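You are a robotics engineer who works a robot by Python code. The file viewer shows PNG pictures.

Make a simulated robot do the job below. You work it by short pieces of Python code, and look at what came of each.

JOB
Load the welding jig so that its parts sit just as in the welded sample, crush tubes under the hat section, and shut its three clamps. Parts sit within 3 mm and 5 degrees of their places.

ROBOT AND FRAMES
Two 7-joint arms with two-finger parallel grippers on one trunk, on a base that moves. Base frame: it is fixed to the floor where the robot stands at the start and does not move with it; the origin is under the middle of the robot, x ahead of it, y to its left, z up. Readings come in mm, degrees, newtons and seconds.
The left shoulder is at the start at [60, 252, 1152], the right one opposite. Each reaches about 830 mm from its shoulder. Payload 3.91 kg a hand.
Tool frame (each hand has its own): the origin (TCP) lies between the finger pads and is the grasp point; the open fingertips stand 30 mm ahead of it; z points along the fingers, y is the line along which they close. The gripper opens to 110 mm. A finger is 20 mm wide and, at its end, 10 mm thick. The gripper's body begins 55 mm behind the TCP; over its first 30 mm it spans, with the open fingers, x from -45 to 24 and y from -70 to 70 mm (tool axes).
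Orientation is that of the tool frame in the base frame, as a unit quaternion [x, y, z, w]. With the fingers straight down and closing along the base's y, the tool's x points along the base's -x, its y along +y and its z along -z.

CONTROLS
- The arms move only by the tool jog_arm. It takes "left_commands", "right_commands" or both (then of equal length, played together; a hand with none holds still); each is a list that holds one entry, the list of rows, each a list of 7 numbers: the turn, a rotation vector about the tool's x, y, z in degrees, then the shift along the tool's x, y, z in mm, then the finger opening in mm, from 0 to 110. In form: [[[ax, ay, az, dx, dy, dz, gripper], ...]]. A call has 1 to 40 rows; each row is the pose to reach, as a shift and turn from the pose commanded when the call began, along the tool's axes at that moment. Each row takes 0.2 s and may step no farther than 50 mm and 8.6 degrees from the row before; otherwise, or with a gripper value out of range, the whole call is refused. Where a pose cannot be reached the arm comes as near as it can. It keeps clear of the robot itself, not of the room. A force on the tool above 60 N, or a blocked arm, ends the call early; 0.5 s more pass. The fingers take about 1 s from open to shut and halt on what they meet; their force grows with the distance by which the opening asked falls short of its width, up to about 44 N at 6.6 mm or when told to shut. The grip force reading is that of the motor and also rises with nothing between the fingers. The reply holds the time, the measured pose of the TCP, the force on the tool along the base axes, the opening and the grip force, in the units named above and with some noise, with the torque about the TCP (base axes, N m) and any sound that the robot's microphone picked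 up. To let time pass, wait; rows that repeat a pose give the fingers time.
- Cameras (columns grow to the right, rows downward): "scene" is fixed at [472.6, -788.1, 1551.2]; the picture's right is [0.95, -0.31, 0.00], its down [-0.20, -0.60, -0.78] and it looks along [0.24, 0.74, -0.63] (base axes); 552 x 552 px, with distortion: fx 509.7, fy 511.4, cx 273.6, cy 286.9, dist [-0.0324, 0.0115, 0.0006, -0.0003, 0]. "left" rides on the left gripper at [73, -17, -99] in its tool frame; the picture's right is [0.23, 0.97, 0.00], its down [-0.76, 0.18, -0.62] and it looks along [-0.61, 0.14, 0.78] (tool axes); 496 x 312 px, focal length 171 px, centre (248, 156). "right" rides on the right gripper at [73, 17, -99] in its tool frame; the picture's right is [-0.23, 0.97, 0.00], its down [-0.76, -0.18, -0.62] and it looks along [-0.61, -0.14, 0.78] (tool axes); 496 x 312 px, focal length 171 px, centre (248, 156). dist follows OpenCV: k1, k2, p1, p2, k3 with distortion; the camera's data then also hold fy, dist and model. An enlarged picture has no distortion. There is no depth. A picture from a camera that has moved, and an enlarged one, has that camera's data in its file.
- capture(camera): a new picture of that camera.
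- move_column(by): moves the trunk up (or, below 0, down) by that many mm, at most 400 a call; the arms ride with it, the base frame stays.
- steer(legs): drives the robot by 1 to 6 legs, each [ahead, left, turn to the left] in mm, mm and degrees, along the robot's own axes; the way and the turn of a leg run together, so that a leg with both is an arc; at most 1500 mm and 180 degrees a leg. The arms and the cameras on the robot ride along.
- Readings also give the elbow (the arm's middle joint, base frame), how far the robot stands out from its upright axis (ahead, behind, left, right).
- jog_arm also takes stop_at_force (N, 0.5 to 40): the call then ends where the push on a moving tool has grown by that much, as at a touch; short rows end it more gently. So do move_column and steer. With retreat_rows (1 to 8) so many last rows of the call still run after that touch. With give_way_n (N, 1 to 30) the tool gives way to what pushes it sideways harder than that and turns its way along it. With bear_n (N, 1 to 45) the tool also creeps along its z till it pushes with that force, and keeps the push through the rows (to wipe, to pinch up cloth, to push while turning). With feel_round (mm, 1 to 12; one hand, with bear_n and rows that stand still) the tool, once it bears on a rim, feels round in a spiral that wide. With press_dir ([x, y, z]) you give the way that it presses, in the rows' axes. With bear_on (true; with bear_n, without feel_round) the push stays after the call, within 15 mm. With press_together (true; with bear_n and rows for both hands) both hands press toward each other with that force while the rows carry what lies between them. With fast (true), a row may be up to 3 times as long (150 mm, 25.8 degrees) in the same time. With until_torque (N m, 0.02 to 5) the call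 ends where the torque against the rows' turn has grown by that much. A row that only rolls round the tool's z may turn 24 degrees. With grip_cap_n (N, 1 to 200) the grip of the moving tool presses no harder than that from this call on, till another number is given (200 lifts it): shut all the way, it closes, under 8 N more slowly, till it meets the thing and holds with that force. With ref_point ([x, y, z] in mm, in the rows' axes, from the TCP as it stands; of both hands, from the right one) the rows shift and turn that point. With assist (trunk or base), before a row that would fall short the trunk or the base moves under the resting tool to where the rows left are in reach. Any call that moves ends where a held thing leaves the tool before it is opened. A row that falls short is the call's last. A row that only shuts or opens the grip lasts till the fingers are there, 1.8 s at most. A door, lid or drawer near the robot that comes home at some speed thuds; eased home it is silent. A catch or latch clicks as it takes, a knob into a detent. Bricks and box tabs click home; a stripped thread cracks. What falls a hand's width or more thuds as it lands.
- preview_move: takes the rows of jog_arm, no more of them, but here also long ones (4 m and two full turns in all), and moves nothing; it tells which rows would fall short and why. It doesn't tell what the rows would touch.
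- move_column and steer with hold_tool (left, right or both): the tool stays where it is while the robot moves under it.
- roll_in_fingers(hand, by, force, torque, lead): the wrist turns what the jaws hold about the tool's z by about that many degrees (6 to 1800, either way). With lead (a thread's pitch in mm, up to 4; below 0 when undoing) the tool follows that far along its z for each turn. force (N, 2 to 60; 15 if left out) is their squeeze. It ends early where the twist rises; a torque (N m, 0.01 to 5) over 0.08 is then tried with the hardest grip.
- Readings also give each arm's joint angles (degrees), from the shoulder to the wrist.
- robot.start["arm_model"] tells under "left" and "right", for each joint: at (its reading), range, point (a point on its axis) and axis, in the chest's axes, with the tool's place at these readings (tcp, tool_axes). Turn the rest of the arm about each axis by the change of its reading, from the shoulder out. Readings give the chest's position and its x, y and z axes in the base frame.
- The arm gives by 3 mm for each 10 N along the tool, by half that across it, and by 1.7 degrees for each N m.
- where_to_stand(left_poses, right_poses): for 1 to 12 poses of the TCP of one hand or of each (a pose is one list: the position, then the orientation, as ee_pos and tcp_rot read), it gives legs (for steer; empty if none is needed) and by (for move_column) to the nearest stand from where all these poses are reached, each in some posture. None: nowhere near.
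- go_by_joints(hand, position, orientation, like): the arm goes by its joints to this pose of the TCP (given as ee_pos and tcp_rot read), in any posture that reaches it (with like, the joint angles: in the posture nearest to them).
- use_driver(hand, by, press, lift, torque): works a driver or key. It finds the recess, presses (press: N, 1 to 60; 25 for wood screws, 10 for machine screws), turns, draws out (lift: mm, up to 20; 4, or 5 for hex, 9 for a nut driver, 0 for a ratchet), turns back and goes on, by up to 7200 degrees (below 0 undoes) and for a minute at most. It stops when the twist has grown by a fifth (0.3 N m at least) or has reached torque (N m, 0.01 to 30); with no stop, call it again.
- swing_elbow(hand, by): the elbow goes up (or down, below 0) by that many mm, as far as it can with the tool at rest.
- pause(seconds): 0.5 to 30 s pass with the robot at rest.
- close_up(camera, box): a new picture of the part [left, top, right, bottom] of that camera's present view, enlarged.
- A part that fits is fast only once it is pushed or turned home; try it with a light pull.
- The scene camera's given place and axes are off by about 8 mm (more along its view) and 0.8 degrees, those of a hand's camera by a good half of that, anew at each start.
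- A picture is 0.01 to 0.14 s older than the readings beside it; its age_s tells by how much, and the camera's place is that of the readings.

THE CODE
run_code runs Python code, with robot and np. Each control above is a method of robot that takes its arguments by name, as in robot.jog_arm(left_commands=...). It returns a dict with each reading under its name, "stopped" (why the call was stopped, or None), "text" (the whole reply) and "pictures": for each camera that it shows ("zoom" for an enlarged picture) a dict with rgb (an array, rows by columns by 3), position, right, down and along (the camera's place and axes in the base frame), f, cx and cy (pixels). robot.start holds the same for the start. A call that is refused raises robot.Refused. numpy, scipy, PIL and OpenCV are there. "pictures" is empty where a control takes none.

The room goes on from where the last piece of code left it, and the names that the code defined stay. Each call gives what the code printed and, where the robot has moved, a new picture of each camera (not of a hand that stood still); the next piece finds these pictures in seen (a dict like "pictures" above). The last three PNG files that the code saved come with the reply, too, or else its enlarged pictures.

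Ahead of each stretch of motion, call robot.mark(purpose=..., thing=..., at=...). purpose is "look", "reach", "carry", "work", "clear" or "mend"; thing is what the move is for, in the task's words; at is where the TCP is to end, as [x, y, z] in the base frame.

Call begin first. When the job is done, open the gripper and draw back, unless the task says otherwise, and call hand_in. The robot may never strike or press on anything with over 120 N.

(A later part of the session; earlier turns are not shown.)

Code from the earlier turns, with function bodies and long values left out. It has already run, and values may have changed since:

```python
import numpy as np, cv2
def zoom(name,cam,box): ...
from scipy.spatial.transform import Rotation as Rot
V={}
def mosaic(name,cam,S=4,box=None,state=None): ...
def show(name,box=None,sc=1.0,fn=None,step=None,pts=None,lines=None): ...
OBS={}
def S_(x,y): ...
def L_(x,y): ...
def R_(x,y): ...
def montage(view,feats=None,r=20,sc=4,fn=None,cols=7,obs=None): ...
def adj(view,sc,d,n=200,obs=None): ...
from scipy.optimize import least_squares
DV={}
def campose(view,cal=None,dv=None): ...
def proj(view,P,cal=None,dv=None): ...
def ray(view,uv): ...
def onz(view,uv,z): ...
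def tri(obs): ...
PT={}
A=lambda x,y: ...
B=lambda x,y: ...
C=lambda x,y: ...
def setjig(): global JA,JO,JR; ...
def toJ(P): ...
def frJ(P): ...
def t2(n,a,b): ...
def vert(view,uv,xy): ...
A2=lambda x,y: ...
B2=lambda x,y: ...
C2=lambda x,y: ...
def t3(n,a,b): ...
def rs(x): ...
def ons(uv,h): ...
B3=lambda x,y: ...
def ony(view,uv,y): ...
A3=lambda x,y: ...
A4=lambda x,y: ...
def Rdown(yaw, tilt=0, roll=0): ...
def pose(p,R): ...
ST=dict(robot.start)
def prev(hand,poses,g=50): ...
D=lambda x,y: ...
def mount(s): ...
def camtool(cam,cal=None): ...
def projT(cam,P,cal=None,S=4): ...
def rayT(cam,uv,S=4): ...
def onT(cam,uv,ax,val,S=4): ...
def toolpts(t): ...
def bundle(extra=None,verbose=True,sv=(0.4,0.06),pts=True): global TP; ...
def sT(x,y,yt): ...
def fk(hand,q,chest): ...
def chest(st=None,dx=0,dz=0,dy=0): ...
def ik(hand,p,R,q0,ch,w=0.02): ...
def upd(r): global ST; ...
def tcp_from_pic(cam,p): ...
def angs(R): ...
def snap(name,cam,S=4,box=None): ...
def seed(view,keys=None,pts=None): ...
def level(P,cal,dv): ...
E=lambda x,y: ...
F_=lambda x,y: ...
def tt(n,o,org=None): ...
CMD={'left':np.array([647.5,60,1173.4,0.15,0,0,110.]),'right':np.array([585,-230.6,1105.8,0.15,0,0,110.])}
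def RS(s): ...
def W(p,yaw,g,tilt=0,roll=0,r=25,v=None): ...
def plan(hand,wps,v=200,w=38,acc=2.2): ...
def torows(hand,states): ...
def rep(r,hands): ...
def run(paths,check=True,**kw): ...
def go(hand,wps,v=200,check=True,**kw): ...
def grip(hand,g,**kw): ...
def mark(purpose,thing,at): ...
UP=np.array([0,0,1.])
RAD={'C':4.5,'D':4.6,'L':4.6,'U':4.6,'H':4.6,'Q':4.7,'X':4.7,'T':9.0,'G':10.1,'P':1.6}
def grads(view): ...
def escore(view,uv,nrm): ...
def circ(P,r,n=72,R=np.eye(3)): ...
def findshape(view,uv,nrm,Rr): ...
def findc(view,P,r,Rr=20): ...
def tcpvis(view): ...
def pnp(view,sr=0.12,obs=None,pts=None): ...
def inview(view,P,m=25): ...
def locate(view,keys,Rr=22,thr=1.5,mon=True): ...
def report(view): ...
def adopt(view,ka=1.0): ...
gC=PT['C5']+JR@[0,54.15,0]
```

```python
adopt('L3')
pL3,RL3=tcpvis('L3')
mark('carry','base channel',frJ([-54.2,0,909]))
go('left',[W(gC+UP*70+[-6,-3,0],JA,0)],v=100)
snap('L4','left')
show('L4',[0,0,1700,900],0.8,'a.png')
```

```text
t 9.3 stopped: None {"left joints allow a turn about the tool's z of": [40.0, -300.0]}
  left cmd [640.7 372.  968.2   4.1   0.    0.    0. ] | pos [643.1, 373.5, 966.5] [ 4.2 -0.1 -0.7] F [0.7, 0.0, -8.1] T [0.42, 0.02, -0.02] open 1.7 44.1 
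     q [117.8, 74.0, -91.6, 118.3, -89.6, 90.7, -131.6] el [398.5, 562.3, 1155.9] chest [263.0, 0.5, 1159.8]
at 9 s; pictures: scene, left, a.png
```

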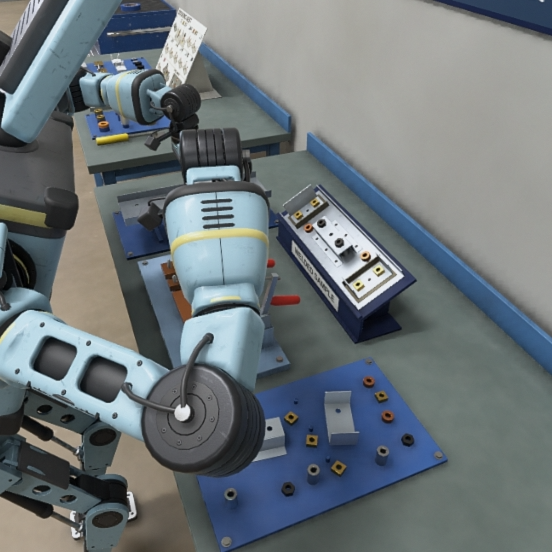

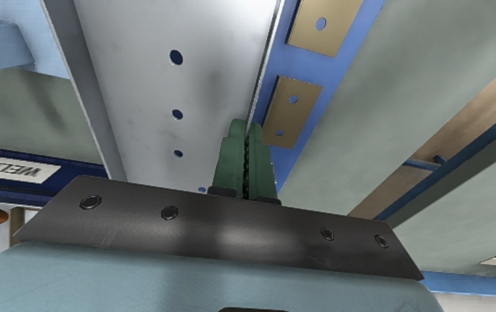

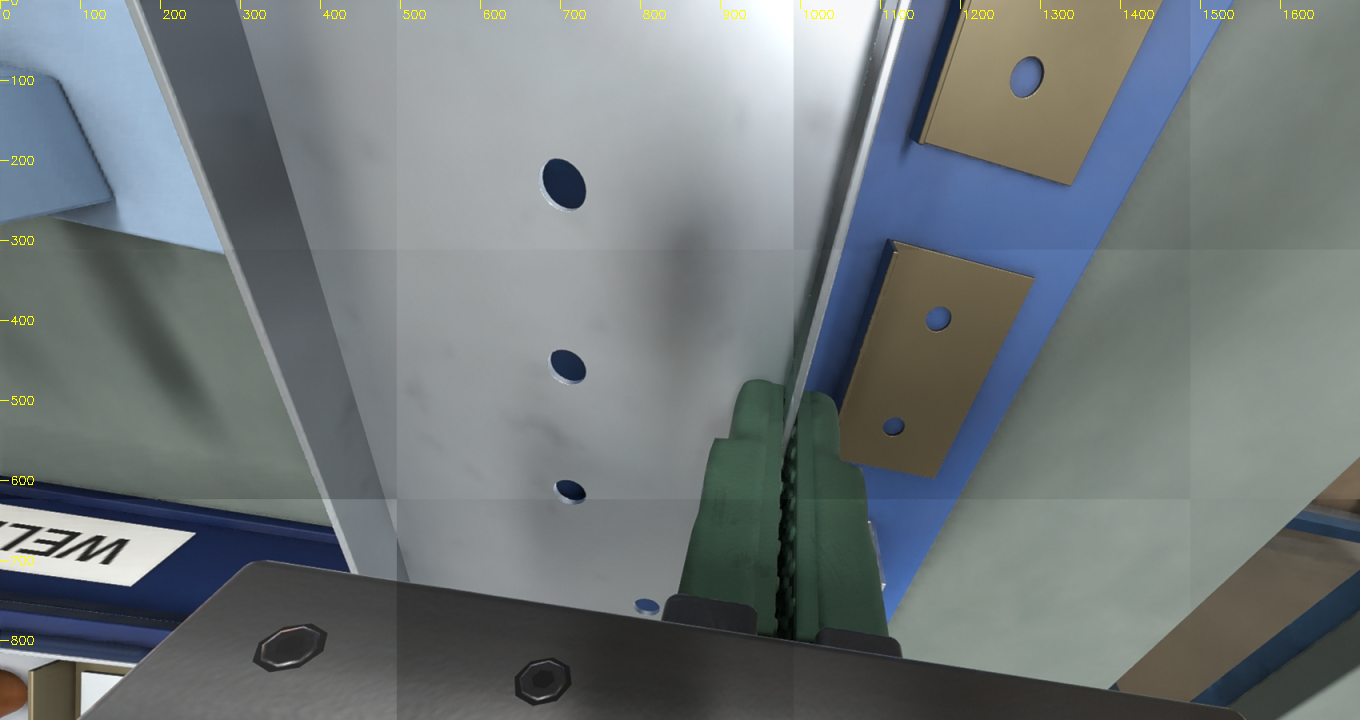

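```python
def fitpart(view,holes,p0,R0,rad,Rr=15,sig=(2,2,2,1,1,1),pivot=None,mon='mon2.png',thr=1.5):
    # holes: name->xyz in part frame; p0,R0 part pose in map frame
    o={};info={}
    for k,h in holes.items():
        P=p0+R0.apply(h)
        if inview(view,P,12):
            uv,s,r=findc(view,P,rad,Rr); info[k]=(round(s,1),round(r,2))
            if s>thr:o[k]=list(uv)
    H=np.array([holes[k] for k in o],float); uv=np.array(list(o.values())); pv=np.zeros(3) if pivot is None else np.array(pivot,float)
    def ps(x):
        R=R0*Rot.from_rotvec(np.radians(x[3:])); return p0+R0.apply(pv+x[:3])-R.apply(pv),R
    def f(x):
        p,R=ps(x); return np.concatenate([((proj(view,p+R.apply(H))-uv)/0.5).ravel(),x/np.array(sig)])
    s=least_squares(f,np.zeros(6)); print(info,'x',np.round(s.x,2).tolist(),'res',s.fun[:-6]*.5)
    if mon: montage(view,obs=o,r=40,sc=2,fn=mon)
    return ps(s.x)
Rz=lambda a:Rot.from_euler('z',a,degrees=True)
CH={'C4':[-40,0,0],'C5':[0,0,0],'C6':[40,0,0],'C7':[86,25,0]}
def intool(view,p,R):
    pt,Rt=tcpvis(view); return Rt.inv().apply(p-pt),Rt.inv()*R
def inmap(view,h):
    pt,Rt=tcpvis(view); return pt+Rt.apply(h[0]),Rt*h[1]
def eul(R): return np.round(R.as_euler('ZYX',degrees=True),2).tolist()
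h3=intool('L3',*fitpart('L3',CH,PT['C5'],Rz(JA),4.5,pivot=[0,54.15,9],sig=(1,.3,1,1,1,1))); print(h3[0],eul(Rdown(0)*h3[1]))
locate('L4',['D1b','D2a','D2b'])
h4=intool('L4',*fitpart('L4',CH,*inmap('L4',h3),4.5,pivot=[0,54.15,9],sig=(1,.1,.5,2,1,1))); print(h4[0],eul(Rdown(0)*h4[1]))
p,R=inmap('L4',h4); print(p,eul(R))
```

```text
{'C4': (3.8, 4.5), 'C5': (3.8, 4.5), 'C6': (3.9, 4.41), 'C7': (3.9, 4.41)} x [-0.03, -0.05, -0.05, -0.08, 0.03, -0.01] res [ 0.1 -0.  -0.1  0.1 -0.  -0.1  0.1  0. ]
[  0.7 -53.7  31.9] [-0.13, 0.41, -0.15]
{'D1b': (3.2, 4.78), 'D2a': (2.9, 4.69), 'D2b': (2.8, 4.6)}
{'D1b': [0.2, 0.1], 'D2a': [-0.3, 0.1], 'D2b': [0.0, -0.2]}
vis [641.6 372.9 968.3] [4.18, -0.1, -0.64] | cam [641.9 373.5 969.1] [4.24, -0.14, -0.66] | read [643.1 373.5 966.5] | fk [641.9 373.9 967.3] | cmd [640.7 372.  968.2   4.1   0.    0.    0. ]
{'C4': (3.8, 4.23), 'C5': (3.2, 4.23), 'C6': (2.9, 4.5), 'C7': (2.6, 4.41)} x [-0.16, 0.04, -0.51, 0.55, -0.5, 0.11] res [-0.  -0.3 -0.6  0.9  0.9 -0.8 -0.5  0.4]
[  0.7 -53.6  32.9] [-0.03, -0.08, 0.41]
[644.9 319.7 934.8] [4.15, -0.19, 1.05]
at 9 s; pictures: mon.png, mon2.png
```

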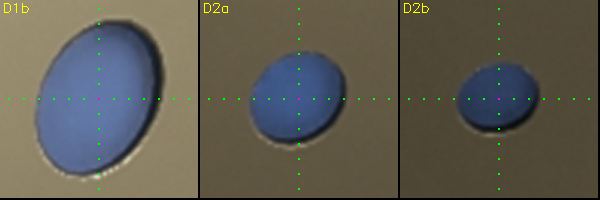

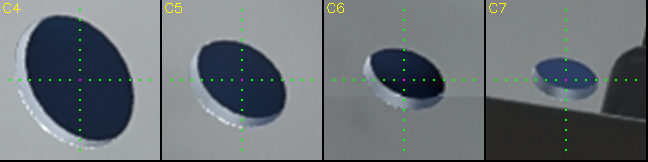

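```python
hC=np.array([0.7,-53.6,32.6])
def tcpfor(P,h,yaw,tilt=0,roll=0): return np.asarray(P,float)-Rdown(yaw,tilt,roll).apply(h)
pH=tcpfor(frJ([0,0,936]),hC,JA+90,0,0.4); print(pH,toJ(pH))
path=plan('left',[W(frJ([-62,200,982]),JA+90,0,roll=1.0,r=90),W(frJ([-54,20,980]),JA+90,0,roll=1.0,r=15),W(pH,JA+90,0,roll=1.0)],v=150,w=32)
obst=np.array([[76,152],[100,152],[165,150],[76,128],[76,-6],[76,-30],[76,-128],[250,205],[330,205]])
for s in path:
    c=toJ(s[:3]+RS(s).apply(hC)); q=Rz(s[3]-JA).inv().apply(np.c_[obst-c[:2],np.zeros(len(obst))]); d=np.linalg.norm(np.maximum(np.abs(q[:,:2])-[180,55],0),axis=1)
    print(c,round(s[3]-JA),round(d.min()),d.argmin())
    assert d.min()>15
run({'left':path})
snap('L5','left'); show('L5',[0,0,1984,936],0.75,'a.png')
```

```text
[524.8  -3.2 968.2] [-53.8   0.7 968.2]
[ 87.  310.3 935.8] 1 54 7
[ 83.9 302.8 936.5] 6 59 7
[ 79.2 292.  937.5] 12 65 7
[ 74.3 281.6 938.6] 18 69 0
[ 69.3 271.9 939.6] 25 57 0
[ 63.9 262.8 940.7] 31 46 0
[ 58.3 254.2 941.7] 37 37 0
[ 52.2 246.2 942.8] 44 30 0
[ 45.7 238.7 943.8] 50 24 0
[ 38.8 231.6 944.8] 56 20 0
[ 31.3 223.4 945.9] 63 17 0
[ 23.3 213.4 946.9] 69 16 0
[ 15.  200.6 947.8] 76 16 0
[  7.5 185.3 948.6] 81 18 0
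[  1.7 167.8 949.1] 85 20 0
[ -2.2 148.5 949.4] 88 23 0
[ -4.  127.7 949.5] 90 25 0
[ -3.7 105.5 949.3] 90 25 0
[ -2.4  76.7 949. ] 90 23 0
[ -1.1  46.9 948.6] 90 22 0
[ -0.1  23.  947.4] 90 21 0
[  0.3   5.6 940. ] 90 21 0
[  0.3  -0.  936.6] 90 21 0
Traceback (most recent call last):
  File "code30", line 11, in <module>
    run({'left':path})
    ~~~^^^^^^^^^^^^^^^
  File "code25", line 40, in run
    if 'every row is in reach' not in t: raise RuntimeError(t)
                                         ^^^^^^^^^^^^^^^^^^^^^
RuntimeError: left hand would fall short: row 13, 14, 15, 16 (row 13: joint 4 at its end (1 is at the shoulder); short by 22.0 mm and 6.0 degrees; another posture of the arm reaches the last pose; with assist the robot looks for a place from which the rows are in reach)
at 9 s; pictures: scene
```

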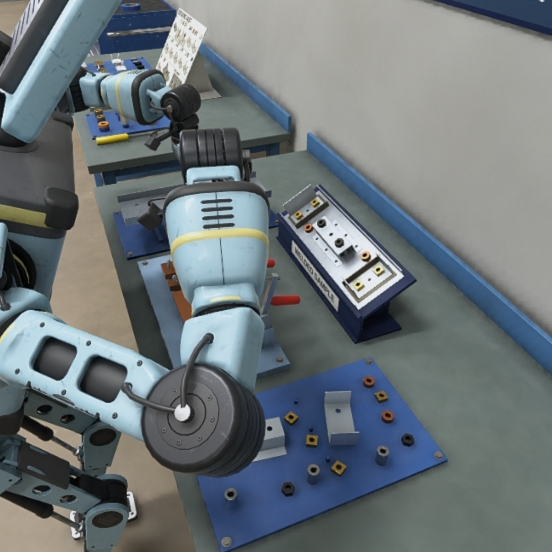

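```python
def clamp_pts():
    P=[]
    for y,L in((140,47),(-18,21),(-140,47)):
        u=np.array([np.sin(np.radians(15)),0,np.cos(np.radians(15))]); n=np.array([u[2],0,-u[0]]); o=np.array([88,y,925.])
        for dy in(-6,6):
            P+=[o+u*t+n*s+[0,dy,0] for t in np.linspace(0,95,20) for s in(-5,5)]
            P+=[o+u*(88+e)-n*s+[0,dy,0] for s in np.linspace(-11,L,10) for e in(-6.5,6.5)]
            P+=[o+u*(38+e)+n*s+[0,dy*1.5,0] for s in np.linspace(5,68,10) for e in(-9,9)]
            P+=[[x,y+2*dy,z] for x in(76,100) for z in(915,925,938.5)]+[[x,y+2.6*dy,z] for x in(72,104) for z in(880,895,909)]
    return frJ(np.array(P))
CLP=clamp_pts()
path=plan('left',[W(frJ([-30,190,1006]),JA+86,0,roll=-1.0,r=80),W(frJ([-50,40,992]),JA+90,0,roll=1.0,r=25),W(pH,JA+90,0,roll=1.0)],v=150,w=32)
for s in path:
    q=RS(s).inv().apply(CLP-s[:3])-hC+[0,0,8]; d=np.linalg.norm(np.maximum(np.abs(q)-[180,55,10],0),axis=1)
    print(toJ(s[:3]+RS(s).apply(hC)),round(s[3]-JA),round(d.min()),round(np.linalg.norm(s[:3]+RS(s).apply([0,0,-190])-[280,252,1152])))
    assert d.min()>12
run({'left':path})
snap('L5','left'); show('L5',[0,0,1984,936],0.75,'a.png')
```

```text
[ 87.4 310.1 936.2] 1 102 378
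[ 85.6 301.9 938. ] 5 93 370
[ 82.8 290.1 940.6] 12 79 359
[ 79.7 278.6 943.3] 18 64 349
[ 76.5 267.7 946. ] 24 50 338
[ 73.1 257.4 948.7] 31 38 329
[ 69.2 247.7 951.4] 37 28 320
[ 65.  238.5 954.1] 43 20 311
[ 60.4 229.7 956.8] 50 17 303
[ 55.2 221.3 959.6] 56 17 295
[ 49.5 212.1 962.1] 62 13 289
[ 42.9 201.1 964.5] 69 11 283
Traceback (most recent call last):
  File "code31", line 17, in <module>
    assert d.min()>12
           ^^^^^^^^^^
AssertionError
at 9 s; pictures: none, as the robot has not moved
```

```python
import itertools
def chpath(x,y,z,th,ro,r): return plan('left',[W(frJ([x,y,z]),JA+th,0,roll=ro,r=r),W(frJ([-38,130,z-4]),JA+90,0,roll=ro*.5,r=50),W(frJ([-53,22,990]),JA+90,0,roll=1.0,r=25),W(pH,JA+90,0,roll=1.0)],v=150,w=32)
res=[]
for a in itertools.product((-20,-26,-32),(220,240,260),(1000,1012),(70,78,86),(-1,-3),(50,)):
    path=chpath(*a); dm=1e9;sm=1e9
    for s in np.vstack([path,(path[1:]+path[:-1])/2]):
        R=RS(s); q=R.inv().apply(CLP-s[:3])-hC+[0,0,8]; dm=min(dm,np.linalg.norm(np.maximum(np.abs(q)-[180,55,10],0),axis=1).min()); sm=min(sm,np.linalg.norm(s[:3]+R.apply([0,0,-190])-[280,252,1152]))
    res.append((min(dm,sm-250),dm,sm,a))
res.sort(reverse=True)
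for r_ in res[:8]: print(np.round(r_[:3],1),r_[3],robot.preview_move(left_commands=[torows('left',chpath(*r_[3]))])['text'][:100])
```

```text
[ 20.5  20.5 272.8] (-20, 260, 1012, 78, -3, 50) every row is in reach
[ 20.5  20.5 272.8] (-20, 260, 1012, 70, -3, 50) every row is in reach
[ 20.5  20.5 271.7] (-32, 220, 1012, 86, -3, 50) every row is in reach
[ 20.5  20.5 275.9] (-26, 220, 1012, 70, -3, 50) every row is in reach
[ 20.5  20.5 275.9] (-26, 220, 1012, 78, -3, 50) every row is in reach
[ 20.5  20.5 271.9] (-32, 220, 1012, 70, -3, 50) every row is in reach
[ 20.5  20.5 271.8] (-32, 220, 1012, 78, -3, 50) every row is in reach
[ 20.5  20.5 272.3] (-26, 240, 1012, 78, -3, 50) every row is in reach
at 9 s; pictures: scene
```

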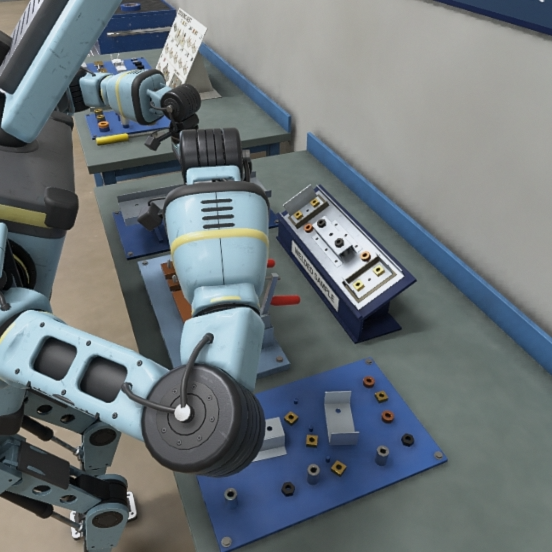

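```python
mark('carry','base channel',tcpfor(frJ([0,0,877.8]),hC,JA+90))
run({'left':chpath(-26,220,1012,78,-3,50)})
snap('L5','left'); show('L5',[0,0,1984,936],0.75,'a.png')
```

```text
t 14.8 stopped: None {"left joints allow a turn about the tool's z of": [190.0, -140.0]}
  left cmd [524.8  -3.2 968.2  94.1   0.    1.    0. ] | pos [523.6, -1.5, 966.7] [93.8  0.3  0.7] F [-0.3, 1.4, -8.5] T [-0.02, 0.41, 0.02] open 1.7 43.9 
     q [122.7, 12.1, -94.8, 125.0, -86.8, 83.3, 26.1] el [604.3, 293.8, 1193.6] chest [262.9, 0.3, 1159.5]
at 15 s; pictures: scene, left, a.png
```

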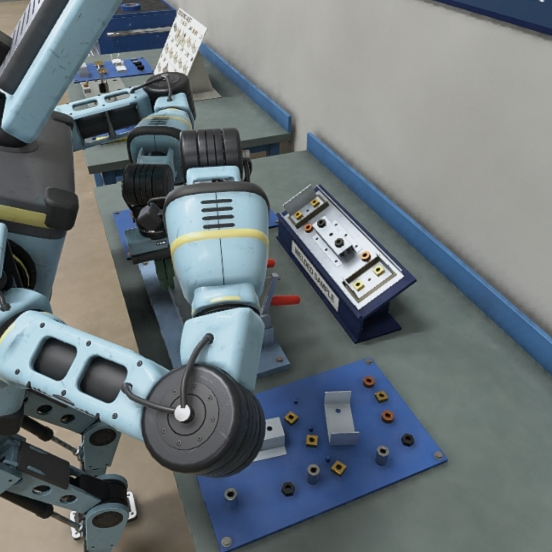

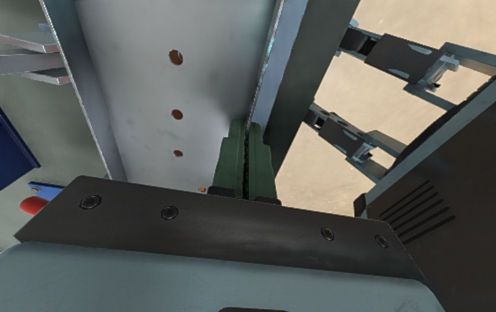

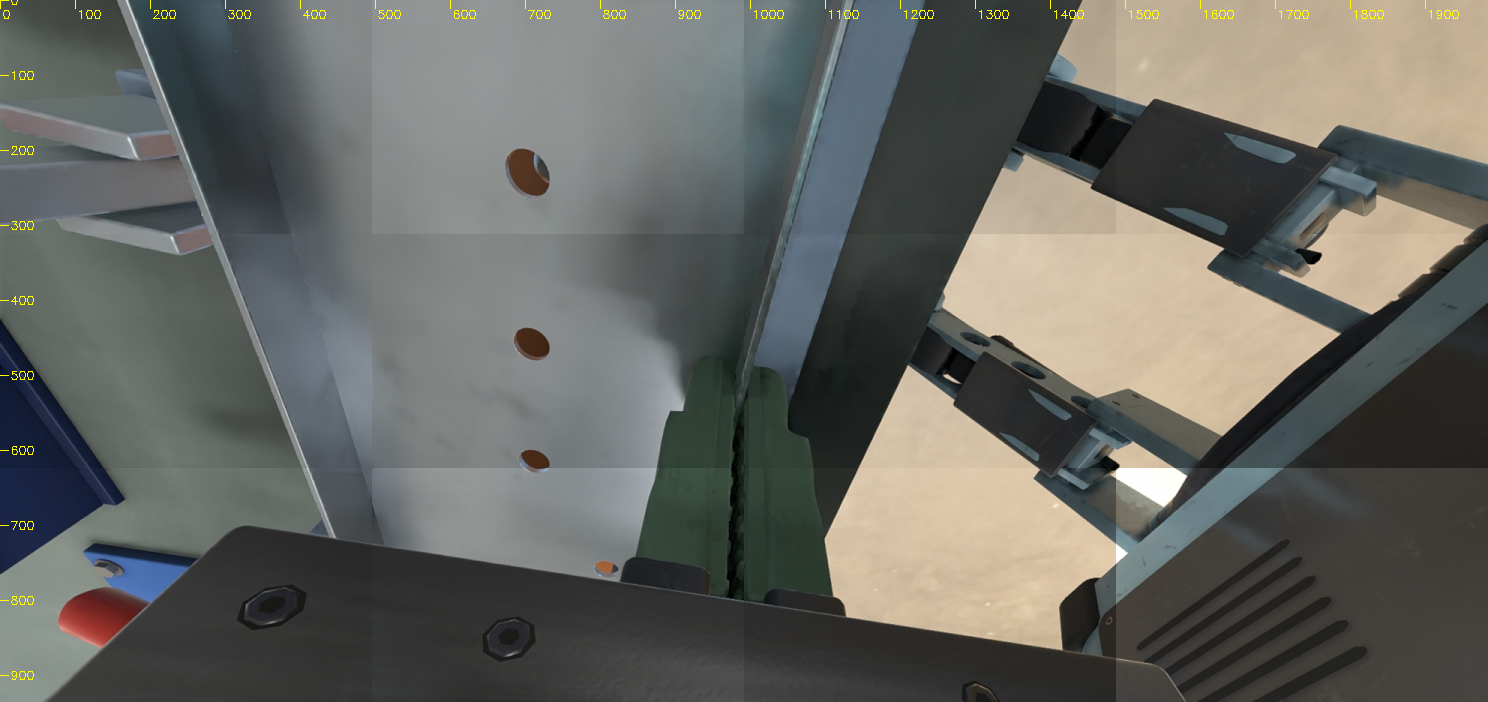

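```python
report('L5')
h5=intool('L5',*fitpart('L5',CH,*inmap('L5',h4),4.5,pivot=[0,54.15,9],sig=(1,.1,.5,2,1,1))); print(h5[0],eul(Rdown(0)*h5[1]))
p,R=inmap('L5',h5); print(toJ(p),eul(R))
def pinlines(view,k): return [proj(view,circ(PT[k],1.6,24)),proj(view,circ(PT[k]-[0,0,6],4,36))]
show('L5',[640,170,790,290],6,'a.png',lines=pinlines('L5','P6'))
e1=tt('plate corner nl',[('S0',S_(113,287)),('L0',B(297,113))]); e2=tt('plate corner nr',[('S0',S_(252,690)),('R1',F_(859,103))])
ck=tt('cheek',[('S0',A4(132,645)),('L0',B3(541,251))]); ck2=tt('cheek2',[('S0',A4(86,568)),('L0',B3(620,259))])
print(toJ(onz('L5',D(916,10),(e1[2]+e2[2])/2)),toJ(onz('L5',D(795,385),(e1[2]+e2[2])/2)))
print(toJ(onz('L5',D(135,147),ck[2])),toJ(onz('L5',D(177,244),ck2[2])))
show('L5',[0,0,1300,600],1.1,'b.png',lines=[proj('L5',[e1*.3+e2*.7,e1*.7+e2*.3])],pts=[proj('L5',ck),proj('L5',ck2)])
```

```text
vis [524.8  -2.  967.3] [93.83, 0.27, 0.79] | cam [524.8  -2.  967.3] [93.83, 0.27, 0.79] | read [523.6  -1.5 966.7] | fk [524.2  -1.4 966.3] | cmd [524.8  -3.2 968.2  94.1   0.    1.    0. ]
{'C4': (3.1, 4.32), 'C5': (3.5, 4.5), 'C6': (2.7, 4.5), 'C7': (2.3, 4.41)} x [0.06, 0.11, -0.02, -0.36, 0.24, -0.03] res [-0.6  0.4  0.5 -0.7  0.  -0.1 -0.4  0.3]
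[  0.7 -53.6  32.6] [-0.06, 0.16, 0.05]
[  0.2   0.8 935.5] [93.77, 0.43, -0.74]
plate corner nl [-83.8 210.4 861. ] [[0.3, -0.2], [0.0, -0.3]]
plate corner nr [ -84.3 -209.2  860.6] [[-0.6, 0.1], [0.1, 0.5]]
cheek [ 76.4 -27.7 939.7] [[-0.3, 0.4], [0.0, 0.2]]
cheek2 [ 76.3  -8.3 939.1] [[-0.4, 0.6], [0.1, 0.4]]
[-84.  -89.9 860.8] [-85.5  35.1 860.8]
[ 76.5 -26.4 939.7] [ 77.   -7.  939.1]
at 15 s; pictures: mon2.png, a.png, b.png
```

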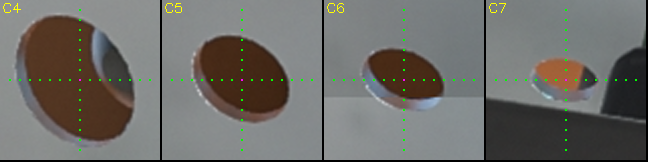

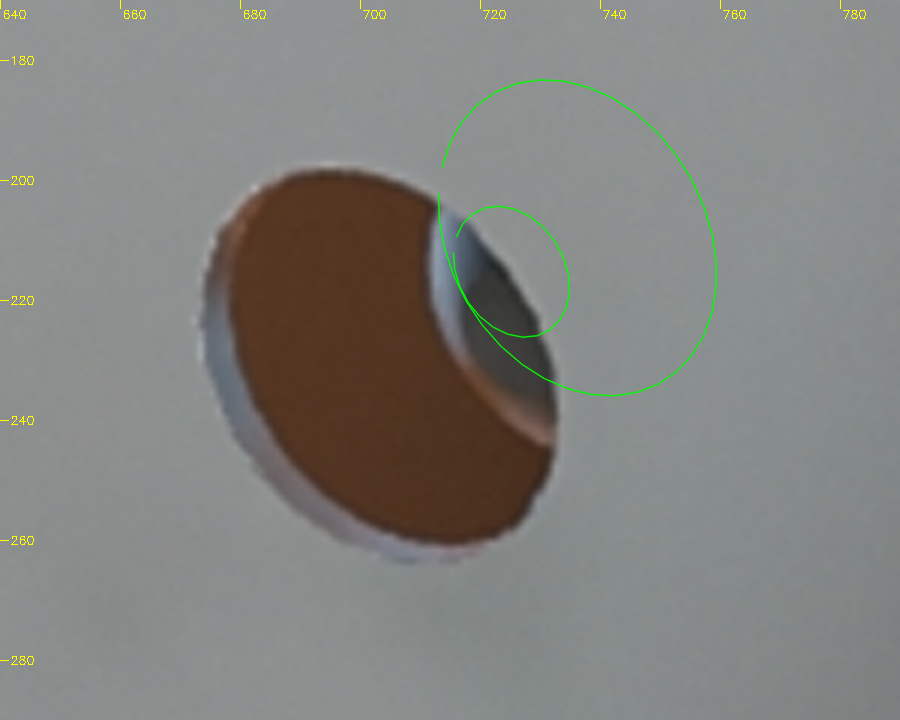

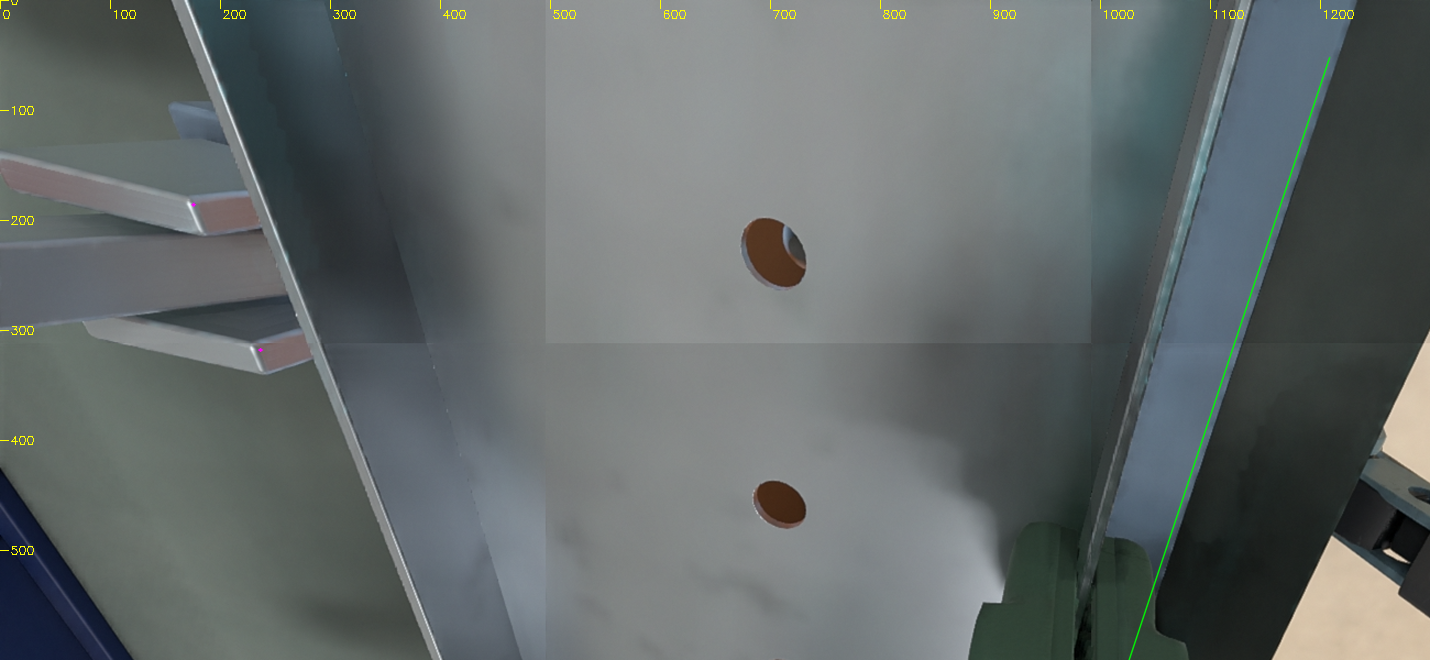

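```python
def edgefit(view,Pa,Pb,n=12,Rr=10,L=6):
    out=[]; d=(Pb-Pa)/np.linalg.norm(Pb-Pa)
    for t in np.linspace(0,1,n):
        P=Pa+(Pb-Pa)*t; uv=proj(view,[P+d*s for s in np.linspace(-L/2,L/2,15)]); tn=uv[-1]-uv[0]; tn/=np.linalg.norm(tn); nr=np.array([tn[1],-tn[0]])
        g=np.arange(-Rr,Rr,.1); s=escore(view,uv[None]+g[:,None,None]*nr,np.tile(nr,(15,1))[None])
        out.append(onz(view,uv[7]+g[s.argmax()]*nr,P[2]))
    return np.array(out)
q=toJ(edgefit('L5',frJ([-85,-85,861]),frJ([-85,30,861]))); print(q[:,0],np.degrees(np.polyfit(q[:,1],q[:,0],1)[0]))
a,b=onz('L5',D(1075,12),849),onz('L5',D(835,520),849); q=toJ(edgefit('L5',a,b)); print(q[:,0],np.degrees(np.polyfit(q[:,1],q[:,0],1)[0]))
a,b=onz('L5',D(122,8),953),onz('L5',D(318,510),953); q=toJ(edgefit('L5',a,b,Rr=5)); print(q[:,0],np.degrees(np.polyfit(q[:,1],q[:,0],1)[0]))
```

```text
[-85.7 -85.7 -85.7 -85.7 -85.7 -85.7 -85.7 -85.8 -85.8 -85.8 -85.8 -85.9] -0.08223651725406529
[-134.  -134.1 -134.  -134.  -134.  -134.  -133.9 -133.9 -134.  -134.  -134.  -134. ] 0.009351275940480248
[56.1 56.  55.9 55.9 55.8 55.8 55.8 55.7 55.7 55.6 55.6 55.4] -0.28917222109116925
at 15 s; pictures: none, as the robot has not moved
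```

```python
pE=tcpfor(frJ([0,0,877.3]),hC,JA+90); pM=tcpfor(frJ([0,0,915]),hC,JA+90)
r=go('left',[W(pM,JA+90.1,0,roll=0.5,r=3),W(pE,JA+90.1,0,roll=0.1)],v=25,stop_at_force=14)
snap('L6','left'); show('L6',[0,0,1400,850],1,'a.png')
```

```text
t 17.9 stopped: None {"left joints allow a turn about the tool's z of": [190.0, -150.0]}
  left cmd [525.1  -3.2 909.9  94.2   0.    0.1   0. ] | pos [525.3, -1.3, 912.6] [94.  -0.3  0.3] F [-1.9, 0.6, 0.8] T [0.19, 0.41, 0.0] open 1.7 43.7 
     q [117.4, 11.0, -100.9, 123.6, -94.5, 80.7, 26.7] el [610.6, 288.6, 1156.7] chest [262.2, 0.4, 1159.6]
at 18 s; pictures: scene, left, a.png
```

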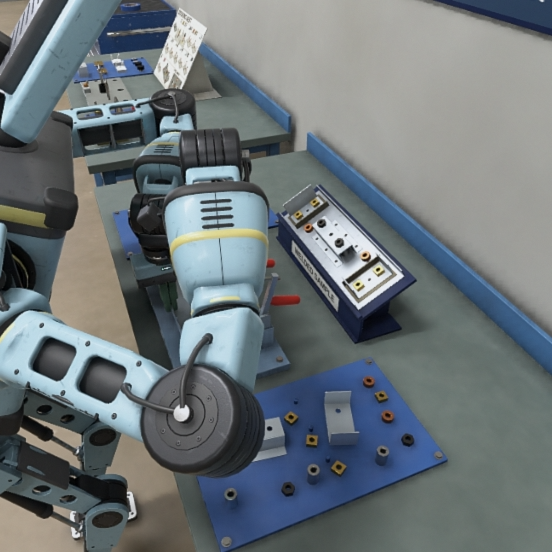

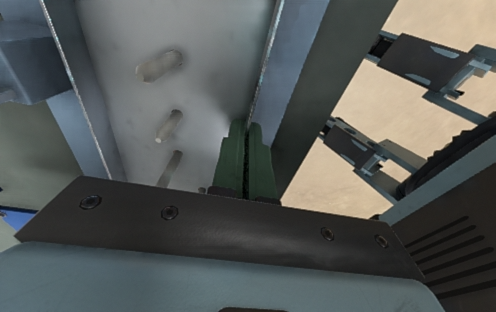

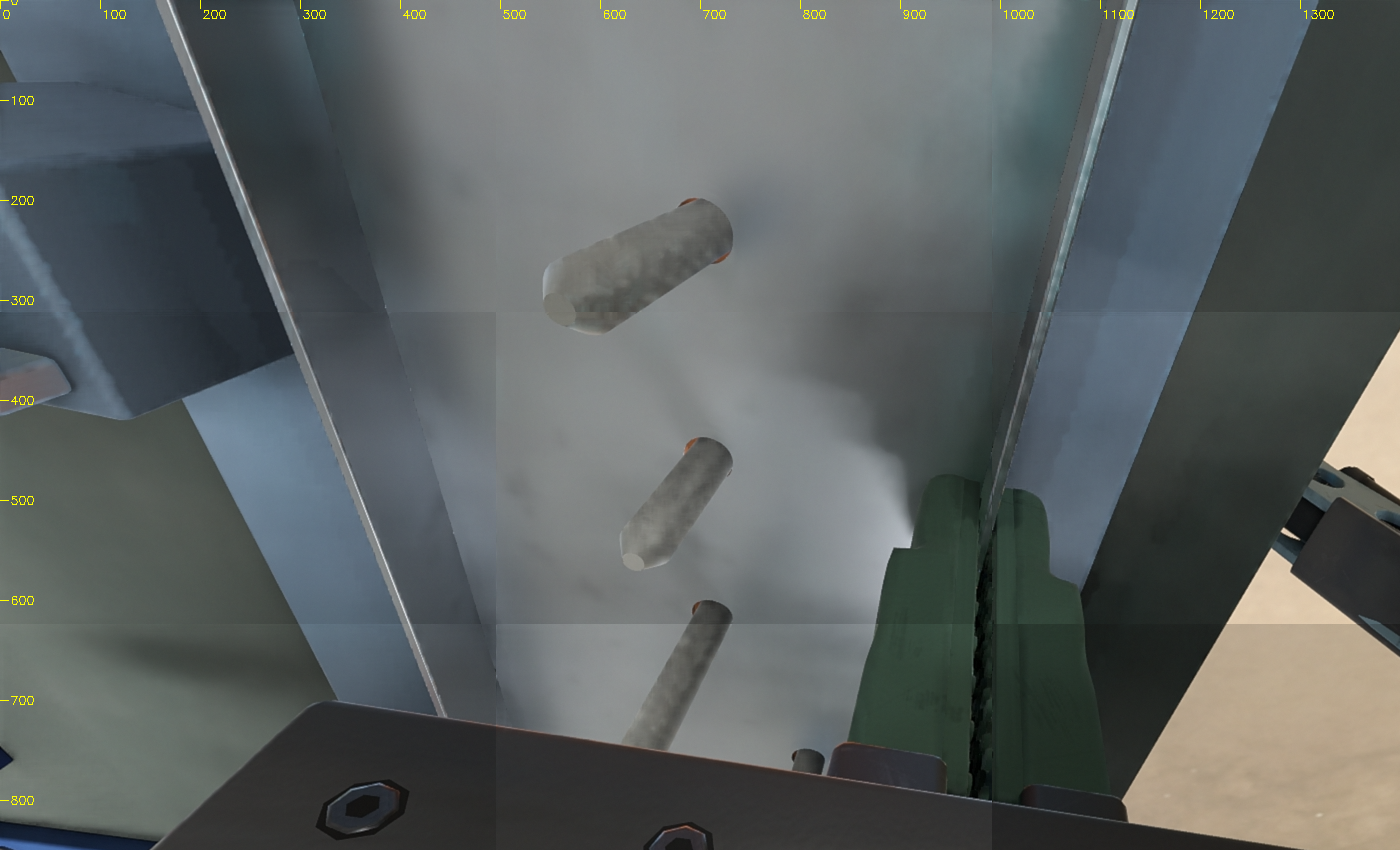

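```python
RAD['P']=1.55
locate('L6',['P5','P6'],thr=1.0)
p,R=inmap('L6',h5); print(toJ(p),eul(R))
print(vert('L6',[704,230],PT['P6']),vert('L6',[709,458],PT['P5']),vert('L6',[712,614],PT['P4']))
```

```text
{'P5': (1.9, 1.58), 'P6': (1.4, 1.61)}
{'P5': [0.1, -0.1], 'P6': [-0.0, 0.0]}
vis [525.3  -3.3 911.9] [94.14, -0.37, 0.46] | cam [524.6  -2.7 913. ] [94.13, -0.4, 0.46] | read [525.3  -1.3 912.6] | fk [524.7  -1.7 912.2] | cmd [525.1  -3.2 909.9  94.2   0.    0.1   0. ]
[  0.4   0.1 879.8] [94.08, -0.22, -0.41]
[581.6 -40.2 880.9] [579.   -0.3 880.4] [576.4  39.7 880. ]
at 18 s; pictures: mon.png
```

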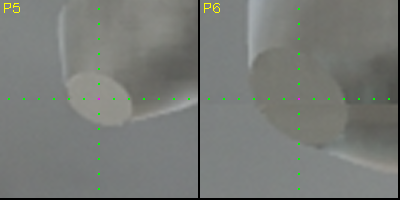

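```python
def part2(a,b):
    d=PT[b]-PT[a]; return (PT[a]+PT[b])/2,np.degrees(np.arctan2(d[1],d[0]))
c1,a1=part2('D1a','D1b'); g1=c1+Rz(a1).apply([0,-27,0]); g1[2]=889.5; print(c1,a1,g1)
mark('clear','base channel',CMD['left'][:3]+UP*45)
grip('left',16)
mark('reach','lipped plate for the right end',g1)
s=CMD['left']
go('left',[W(s[:3]+UP*50,s[3],16,r=25),W(frJ([-16,135,972]),JA+115,18,r=50),W(frJ([8,250,972]),JA+148,18,r=50),W(g1+UP*65,a1+180,18,r=30),W(g1+UP*28,a1+180,18)])
snap('L7','left'); locate('L7',['D1a','D1b'])
show('L7',[0,0,1984,936],0.75,'a.png',lines=[proj('L7',[c1+Rz(a1).apply([x,-27,13.8]) for x in(-46,46)])])
```

```text
[532.4 418.9 858.1] 4.167843584037629 [534.4 392.  889.5]
t 18.9 stopped: None {'left_mean force': [0.16, 0.18, -2.07], 'right_mean force': [0.18, -0.2, 0.19], "left joints allow a turn about the tool's z of": [190.0, -150.0]}
  left cmd [525.1  -3.2 909.9  94.2   0.    0.1  16. ] | pos [525.4, -1.4, 912.8] [94.1 -0.4  0.4] F [-0.7, 0.1, 0.1] T [0.01, 0.0, 0.02] open 15.8 0.0 
     q [117.3, 11.1, -100.8, 123.6, -94.4, 80.7, 26.8] el [612.7, 290.0, 1155.1] chest [262.6, 0.2, 1159.5]
t 23.0 stopped: None {"left joints allow a turn about the tool's z of": [220.0, -120.0]}
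  left cmd [534.4 392.  917.5 184.2   0.    0.   18. ] | pos [534.8, 394.6, 919.0] [-176.    -0.1   -0.2] F [0.5, 0.5, -0.3] T [0.02, 0.03, 0.04] open 18.6 0.1 
     q [116.6, 92.4, -100.3, 136.4, -96.6, 83.7, 48.2] el [294.4, 586.9, 1147.3] chest [262.1, 0.0, 1158.1]
{'D1a': (2.1, 4.32), 'D1b': (2.8, 4.78)}
{'D1a': [1.7, 0.2], 'D1b': [-1.1, -0.2]}
vis [535.8 393.1 918.9] [-175.82, -0.06, -0.02] | cam [534.5 393.2 918.7] [-175.96, -0.09, -0.03] | read [534.8 394.6 919. ] | fk [533.6 394.  917.1] | cmd [534.4 392.  917.5 184.2   0.    0.   18. ]
at 23 s; pictures: scene, left, mon.png, a.png
```

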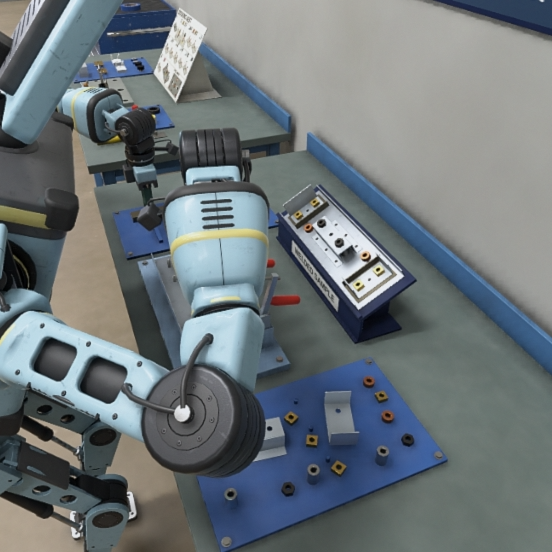

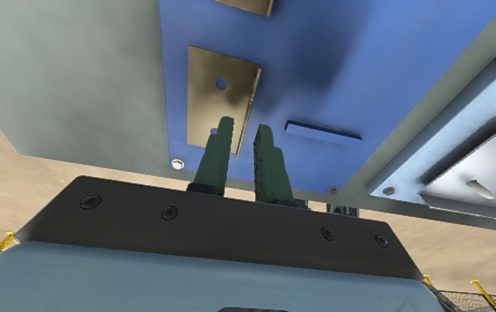

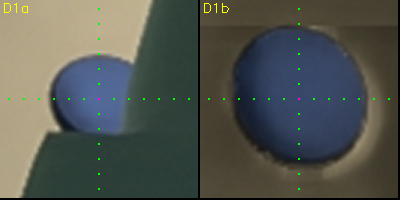

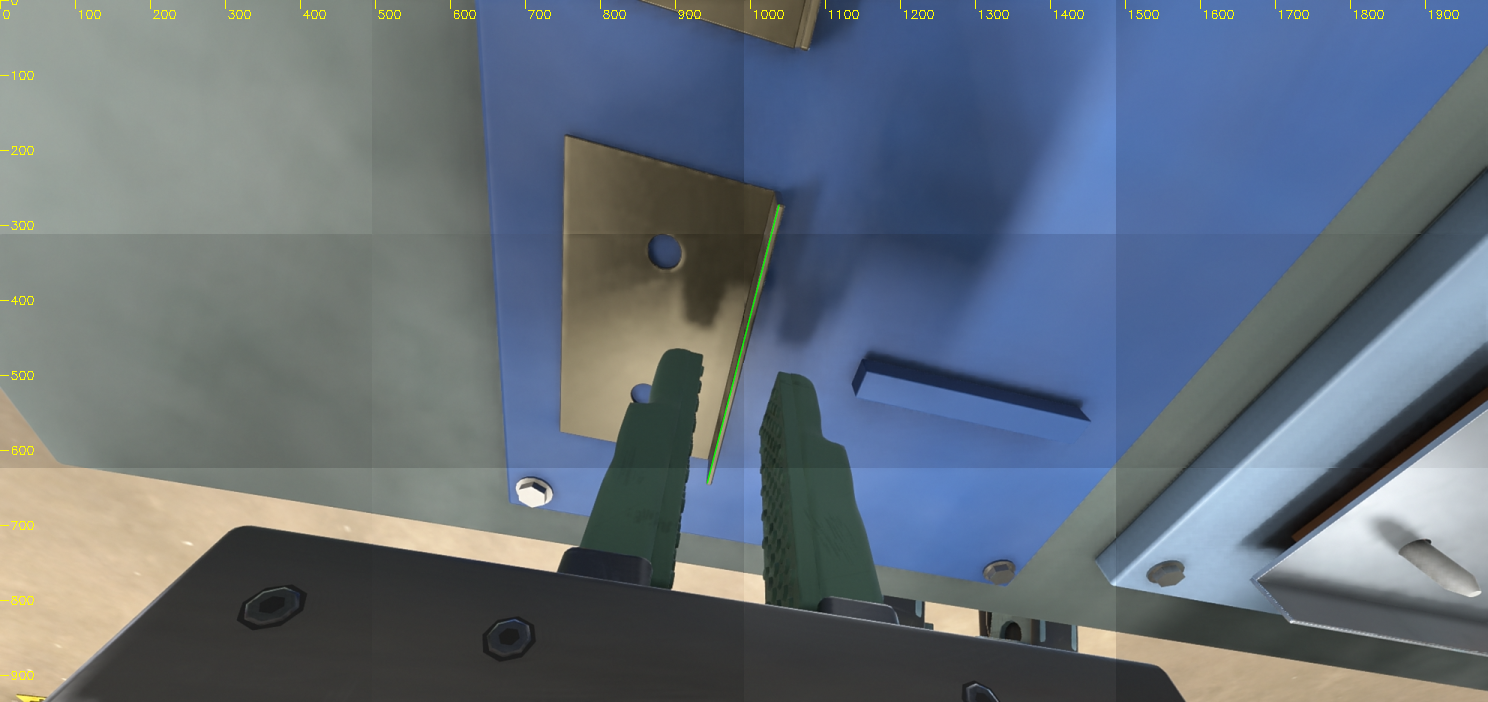

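```python
OBS['L7'].pop('D1a'); seed('L7',['TLnl','TLnr','Jnl','P1']); montage('L7',r=33,sc=3,fn='mon.png')
```

```text
at 23 s; pictures: mon.png
```

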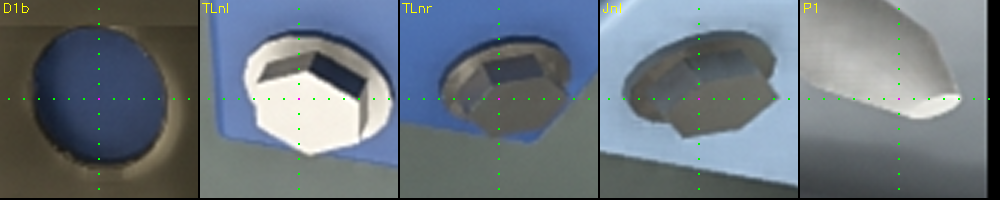

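```python
adj('L7',3,dict(D1b=(101,98),TLnl=(308,111),TLnr=(519,110),Jnl=(722,106),P1=(933,106)),n=198)
print(pnp('L7')); report('L7')
bundle(level,sv=(0.9,0.07),pts=False); setjig(); print(JO,JA,[PT[k] for k in('P1','P5','P9','D1a','D1b')],toJ(PT['P1']))
for w in('L2','L3','L4','L6','L7'): report(w)
```

```text
{'D1b': [1.3, 1.3], 'TLnl': [-1.4, -0.5], 'TLnr': [-1.3, -1.0], 'Jnl': [-0.5, -0.0], 'P1': [1.0, -0.1]}
vis [535.2 393.9 917.5] [-175.93, 0.03, -0.07] | cam [534.5 393.2 918.7] [-175.96, -0.09, -0.03] | read [534.8 394.6 919. ] | fk [533.6 394.  917.1] | cmd [534.4 392.  917.5 184.2   0.    0.   18. ]
cost 34.73481879298431 n 282 TP [ 23.4  45.   24.7 -63.3  23.   54.  -73.3  -0.4  -0.3]
scene [7.23, -4.09, -8.21, -0.19, 0.12, -0.08] sd [0.99, 0.92, 1.45, 0.04, 0.04, 0.04]
left [3.43, -2.6, 8.68, -0.28, -0.11, -0.54] sd [0.14, 0.26, 0.36, 0.06, 0.05, 0.04]
right [-2.3, -2.66, 4.71, 0.2, 0.12, -0.04] sd [0.16, 0.27, 0.36, 0.07, 0.06, 0.04]
L0 [-0.34, -0.87, -0.32, -0.0, 0.03, 0.02]
R0 [1.07, 0.22, -0.07, 0.03, 0.07, 0.03]
L1 [0.28, 0.39, -0.07, -0.05, -0.04, 0.02]
R1 [0.22, 1.3, -1.13, -0.0, -0.03, 0.02]
L2 [-0.32, -1.36, 0.32, 0.01, -0.01, 0.01]
L3 [-0.1, -1.13, -0.51, 0.03, 0.01, -0.01]
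L4 [-0.24, -0.23, 0.13, 0.01, -0.01, 0.0]
L6 [-0.55, -0.37, -0.13, 0.01, -0.01, 0.0]
L7 [-0.3, -0.88, -0.33, 0.02, 0.02, -0.0]
[578.5   0.2   0. ] 4.110431632158259 [array([544.6, 138.1, 900.8]), array([578.6,   0.1, 916.9]), array([ 612.5, -137.8,  900.8]), array([508.7, 417.3, 858.9]), array([556.5, 420.8, 858.9])] [-24.  140.  900.8]
vis [646.8 374.9 935.1] [3.94, 0.34, 0.17] | cam [647.5 375.5 936.2] [3.96, 0.33, 0.16] | read [647.9 377.1 934.3] | fk [646.5 375.7 935. ] | cmd [534.4 392.  917.5 184.2   0.    0.   18. ]
vis [647.2 374.5 899.8] [4.19, -0.44, -0.06] | cam [648.4 374.9 900.1] [4.18, -0.47, -0.07] | read [647.4 375.7 899.5] | fk [647.8 375.5 898.9] | cmd [534.4 392.  917.5 184.2   0.    0.   18. ]
vis [641.9 373.2 968.8] [4.23, -0.14, -0.65] | cam [641.9 373.5 969.1] [4.24, -0.14, -0.66] | read [643.1 373.5 966.5] | fk [641.9 373.9 967.3] | cmd [534.4 392.  917.5 184.2   0.    0.   18. ]
vis [525.2  -2.9 912.8] [94.13, -0.39, 0.47] | cam [524.6  -2.7 913. ] [94.13, -0.4, 0.46] | read [525.3  -1.3 912.6] | fk [524.7  -1.7 912.2] | cmd [534.4 392.  917.5 184.2   0.    0.   18. ]
vis [535.3 393.7 918.4] [-175.95, -0.06, -0.03] | cam [534.5 393.2 918.7] [-175.96, -0.09, -0.03] | read [534.8 394.6 919. ] | fk [533.6 394.  917.1] | cmd [534.4 392.  917.5 184.2   0.    0.   18. ]
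at 23 s; pictures: none, as the robot has not moved
```

```python
CLP=clamp_pts()+UP
adopt('L7',0)
c1,a1=part2('D1a','D1b'); g1=c1+Rz(a1).apply([0,-27,0])+UP*31.2
mark('reach','lipped plate for the right end',g1)
go('left',[W(g1,a1+180,14)],v=90)
r=grip('left',0); assert 0.5<r['left_opening']<4
ZF=880.6
tR=frJ([0,-113,ZF+2+31.5])
mark('carry','lipped plate for the right end',tR)
pl=plan('left',[W(g1+UP*60,a1+178,0,r=30),W(frJ([8,250,985]),JA+130,0,r=50),W(frJ([-16,130,985]),JA+85,0,r=50),W(frJ([-4,-105,985]),JA,0,r=35),W(tR+UP*42,JA,0)])
gT=PT['T3']+UP*14
pr=plan('right',[W(gT+UP*120,JA,34,r=60),W(gT+UP*34,JA,34)])
print(len(pl),len(pr))
run({'left':pl,'right':pr})
snap('L8','left'); locate('L8',['P5','P6','P7','P8','P9','P4'],thr=1.0)
show('L8',[0,0,1984,936],0.75,'a.png')
```

```text
t 23.9 stopped: None {"left joints allow a turn about the tool's z of": [220.0, -120.0]}
  left cmd [534.5 392.1 890.1 184.2   0.    0.   14. ] | pos [534.3, 391.7, 890.1] [-176.    -0.    -0.2] F [-1.5, 0.8, 3.6] T [0.06, 0.01, 0.0] open 14.8 0.4 
     q [112.9, 91.2, -102.6, 135.7, -100.9, 79.3, 49.4] el [301.1, 586.9, 1140.1] chest [262.2, 0.0, 1158.1]
t 24.5 stopped: None {'left_mean force': [-0.25, 0.76, 3.31], 'right_mean force': [-0.1, -0.42, 0.32], "left joints allow a turn about the tool's z of": [220.0, -120.0]}
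  left cmd [534.5 392.1 890.1 184.2   0.    0.    0. ] | pos [534.2, 391.7, 890.2] [-176.    -0.    -0.1] F [-0.7, 1.4, 3.4] T [0.03, -0.01, 0.02] open 1.3 44.0 
     q [112.9, 91.1, -102.6, 135.7, -101.0, 79.4, 49.5] el [301.1, 586.9, 1140.1] chest [262.0, -0.1, 1158.1]
28 13
Traceback (most recent call last):
  File "code41", line 15, in <module>
    run({'left':pl,'right':pr})
    ~~~^^^^^^^^^^^^^^^^^^^^^^^^
  File "code25", line 40, in run
    if 'every row is in reach' not in t: raise RuntimeError(t)
                                         ^^^^^^^^^^^^^^^^^^^^^
RuntimeError: left hand would fall short: row 27, 28 (row 27: the arm would meet the robot's body; short by 6.0 mm and 105.0 degrees; another posture of the arm reaches the last pose; with assist the robot looks for a place from which the rows are in reach)
at 25 s; pictures: scene, left
```

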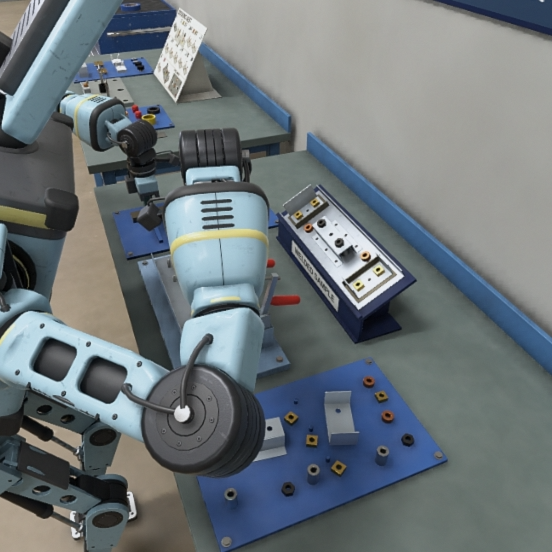

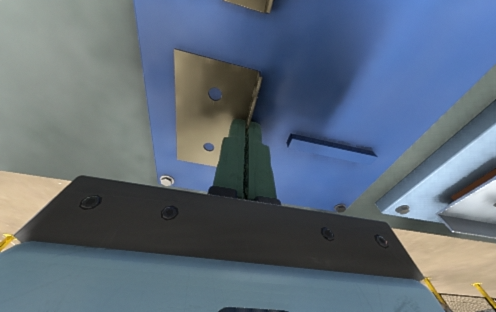

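```python
snap('L8','left'); locate('L8',['D1a','D1b'],mon=False); seed('L8',['TLnl','TLnr','Jnl']); montage('L8',r=33,sc=3,fn='mon.png')
print(robot.preview_move(left_commands=[torows('left',pl)])['text'])
print(robot.preview_move(right_commands=[torows('right',pr)])['text'])
q=np.array(ST['left_joint angles'])
for s in pl[::3]:
    q,e,el=ik('left',s[:3],RS(s),q,chest()); print(s,q,round(e,1),el)
```

```text
{'D1a': (3.5, 4.78), 'D1b': (2.9, 4.78)}
{'D1a': [0.1, 0.1], 'D1b': [-0.1, -0.0]}
vis [534.7 392.3 890.6] [-175.91, -0.02, 0.16] | cam [534.7 391.  890.2] [-175.93, -0.02, 0.15] | read [534.2 391.7 890.2] | fk [533.5 391.3 889.8] | cmd [534.5 392.1 890.1 184.2   0.    0.    0. ]
left hand would fall short: row 27, 28 (row 27: the arm would meet the robot's body; short by 6.0 mm and 105.0 degrees; another posture of the arm reaches the last pose; with assist the robot looks for a place from which the rows are in reach)
every row is in reach
[534.5 392.1 898.6 183.9   0.    0.    0. ] [ 113.8   91.4 -101.6  135.8  -99.6   80.8   49. ] 0.0 [ 300.   585.4 1142.8]
[542.4 359.4 958.1 171.1   0.    0.    0. ] [120.5  86.5 -95.4 138.5 -90.1  89.5  42.9] 0.0 [ 329.   582.4 1151. ]
[558.2 293.2 974.4 148.7   0.    0.    0. ] [122.   72.9 -93.7 138.9 -86.9  90.2  34.6] 0.0 [ 405.2  561.3 1161.8]
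[564.5 229.4 984.  126.3   0.    0.    0. ] [122.4  59.6 -92.2 137.9 -84.9  89.9  24.5] 0.0 [ 472.3  524.  1171.7]
[558.4 168.6 985.  103.9   0.    0.    0. ] [121.9  47.1 -91.2 136.9 -84.5  89.2  13.5] 0.0 [ 526.3  475.6 1176.5]
[556.9 107.8 985.   81.5   0.    0.    0. ] [121.2  34.5 -90.4 132.5 -84.6  88.9  -0.6] 0.0 [ 569.2  416.2 1178.2]
[563.4  46.3 985.   59.1   0.    0.    0. ] [120.5  22.7 -89.9 124.6 -85.   89.1 -19.1] 0.0 [ 596.8  353.2 1177.4]
[571.  -15.2 985.   36.7   0.    0.    0. ] [120.   11.8 -89.5 114.8 -85.5  89.5 -40.4] 0.0 [ 610.5  290.9 1175.4]
[578.6 -76.8 984.9  14.3   0.    0.    0. ] [119.5   1.3 -89.2 103.2 -85.9  90.  -63.9] 0.0 [ 612.2  230.  1172.9]
[ 586.6 -112.6  956.1    4.1    0.     0.     0. ] [116.9  -4.7 -91.8  95.1 -88.8  87.9 -76.2] 0.0 [ 608.8  195.1 1156.7]
at 25 s; pictures: scene, mon.png
```

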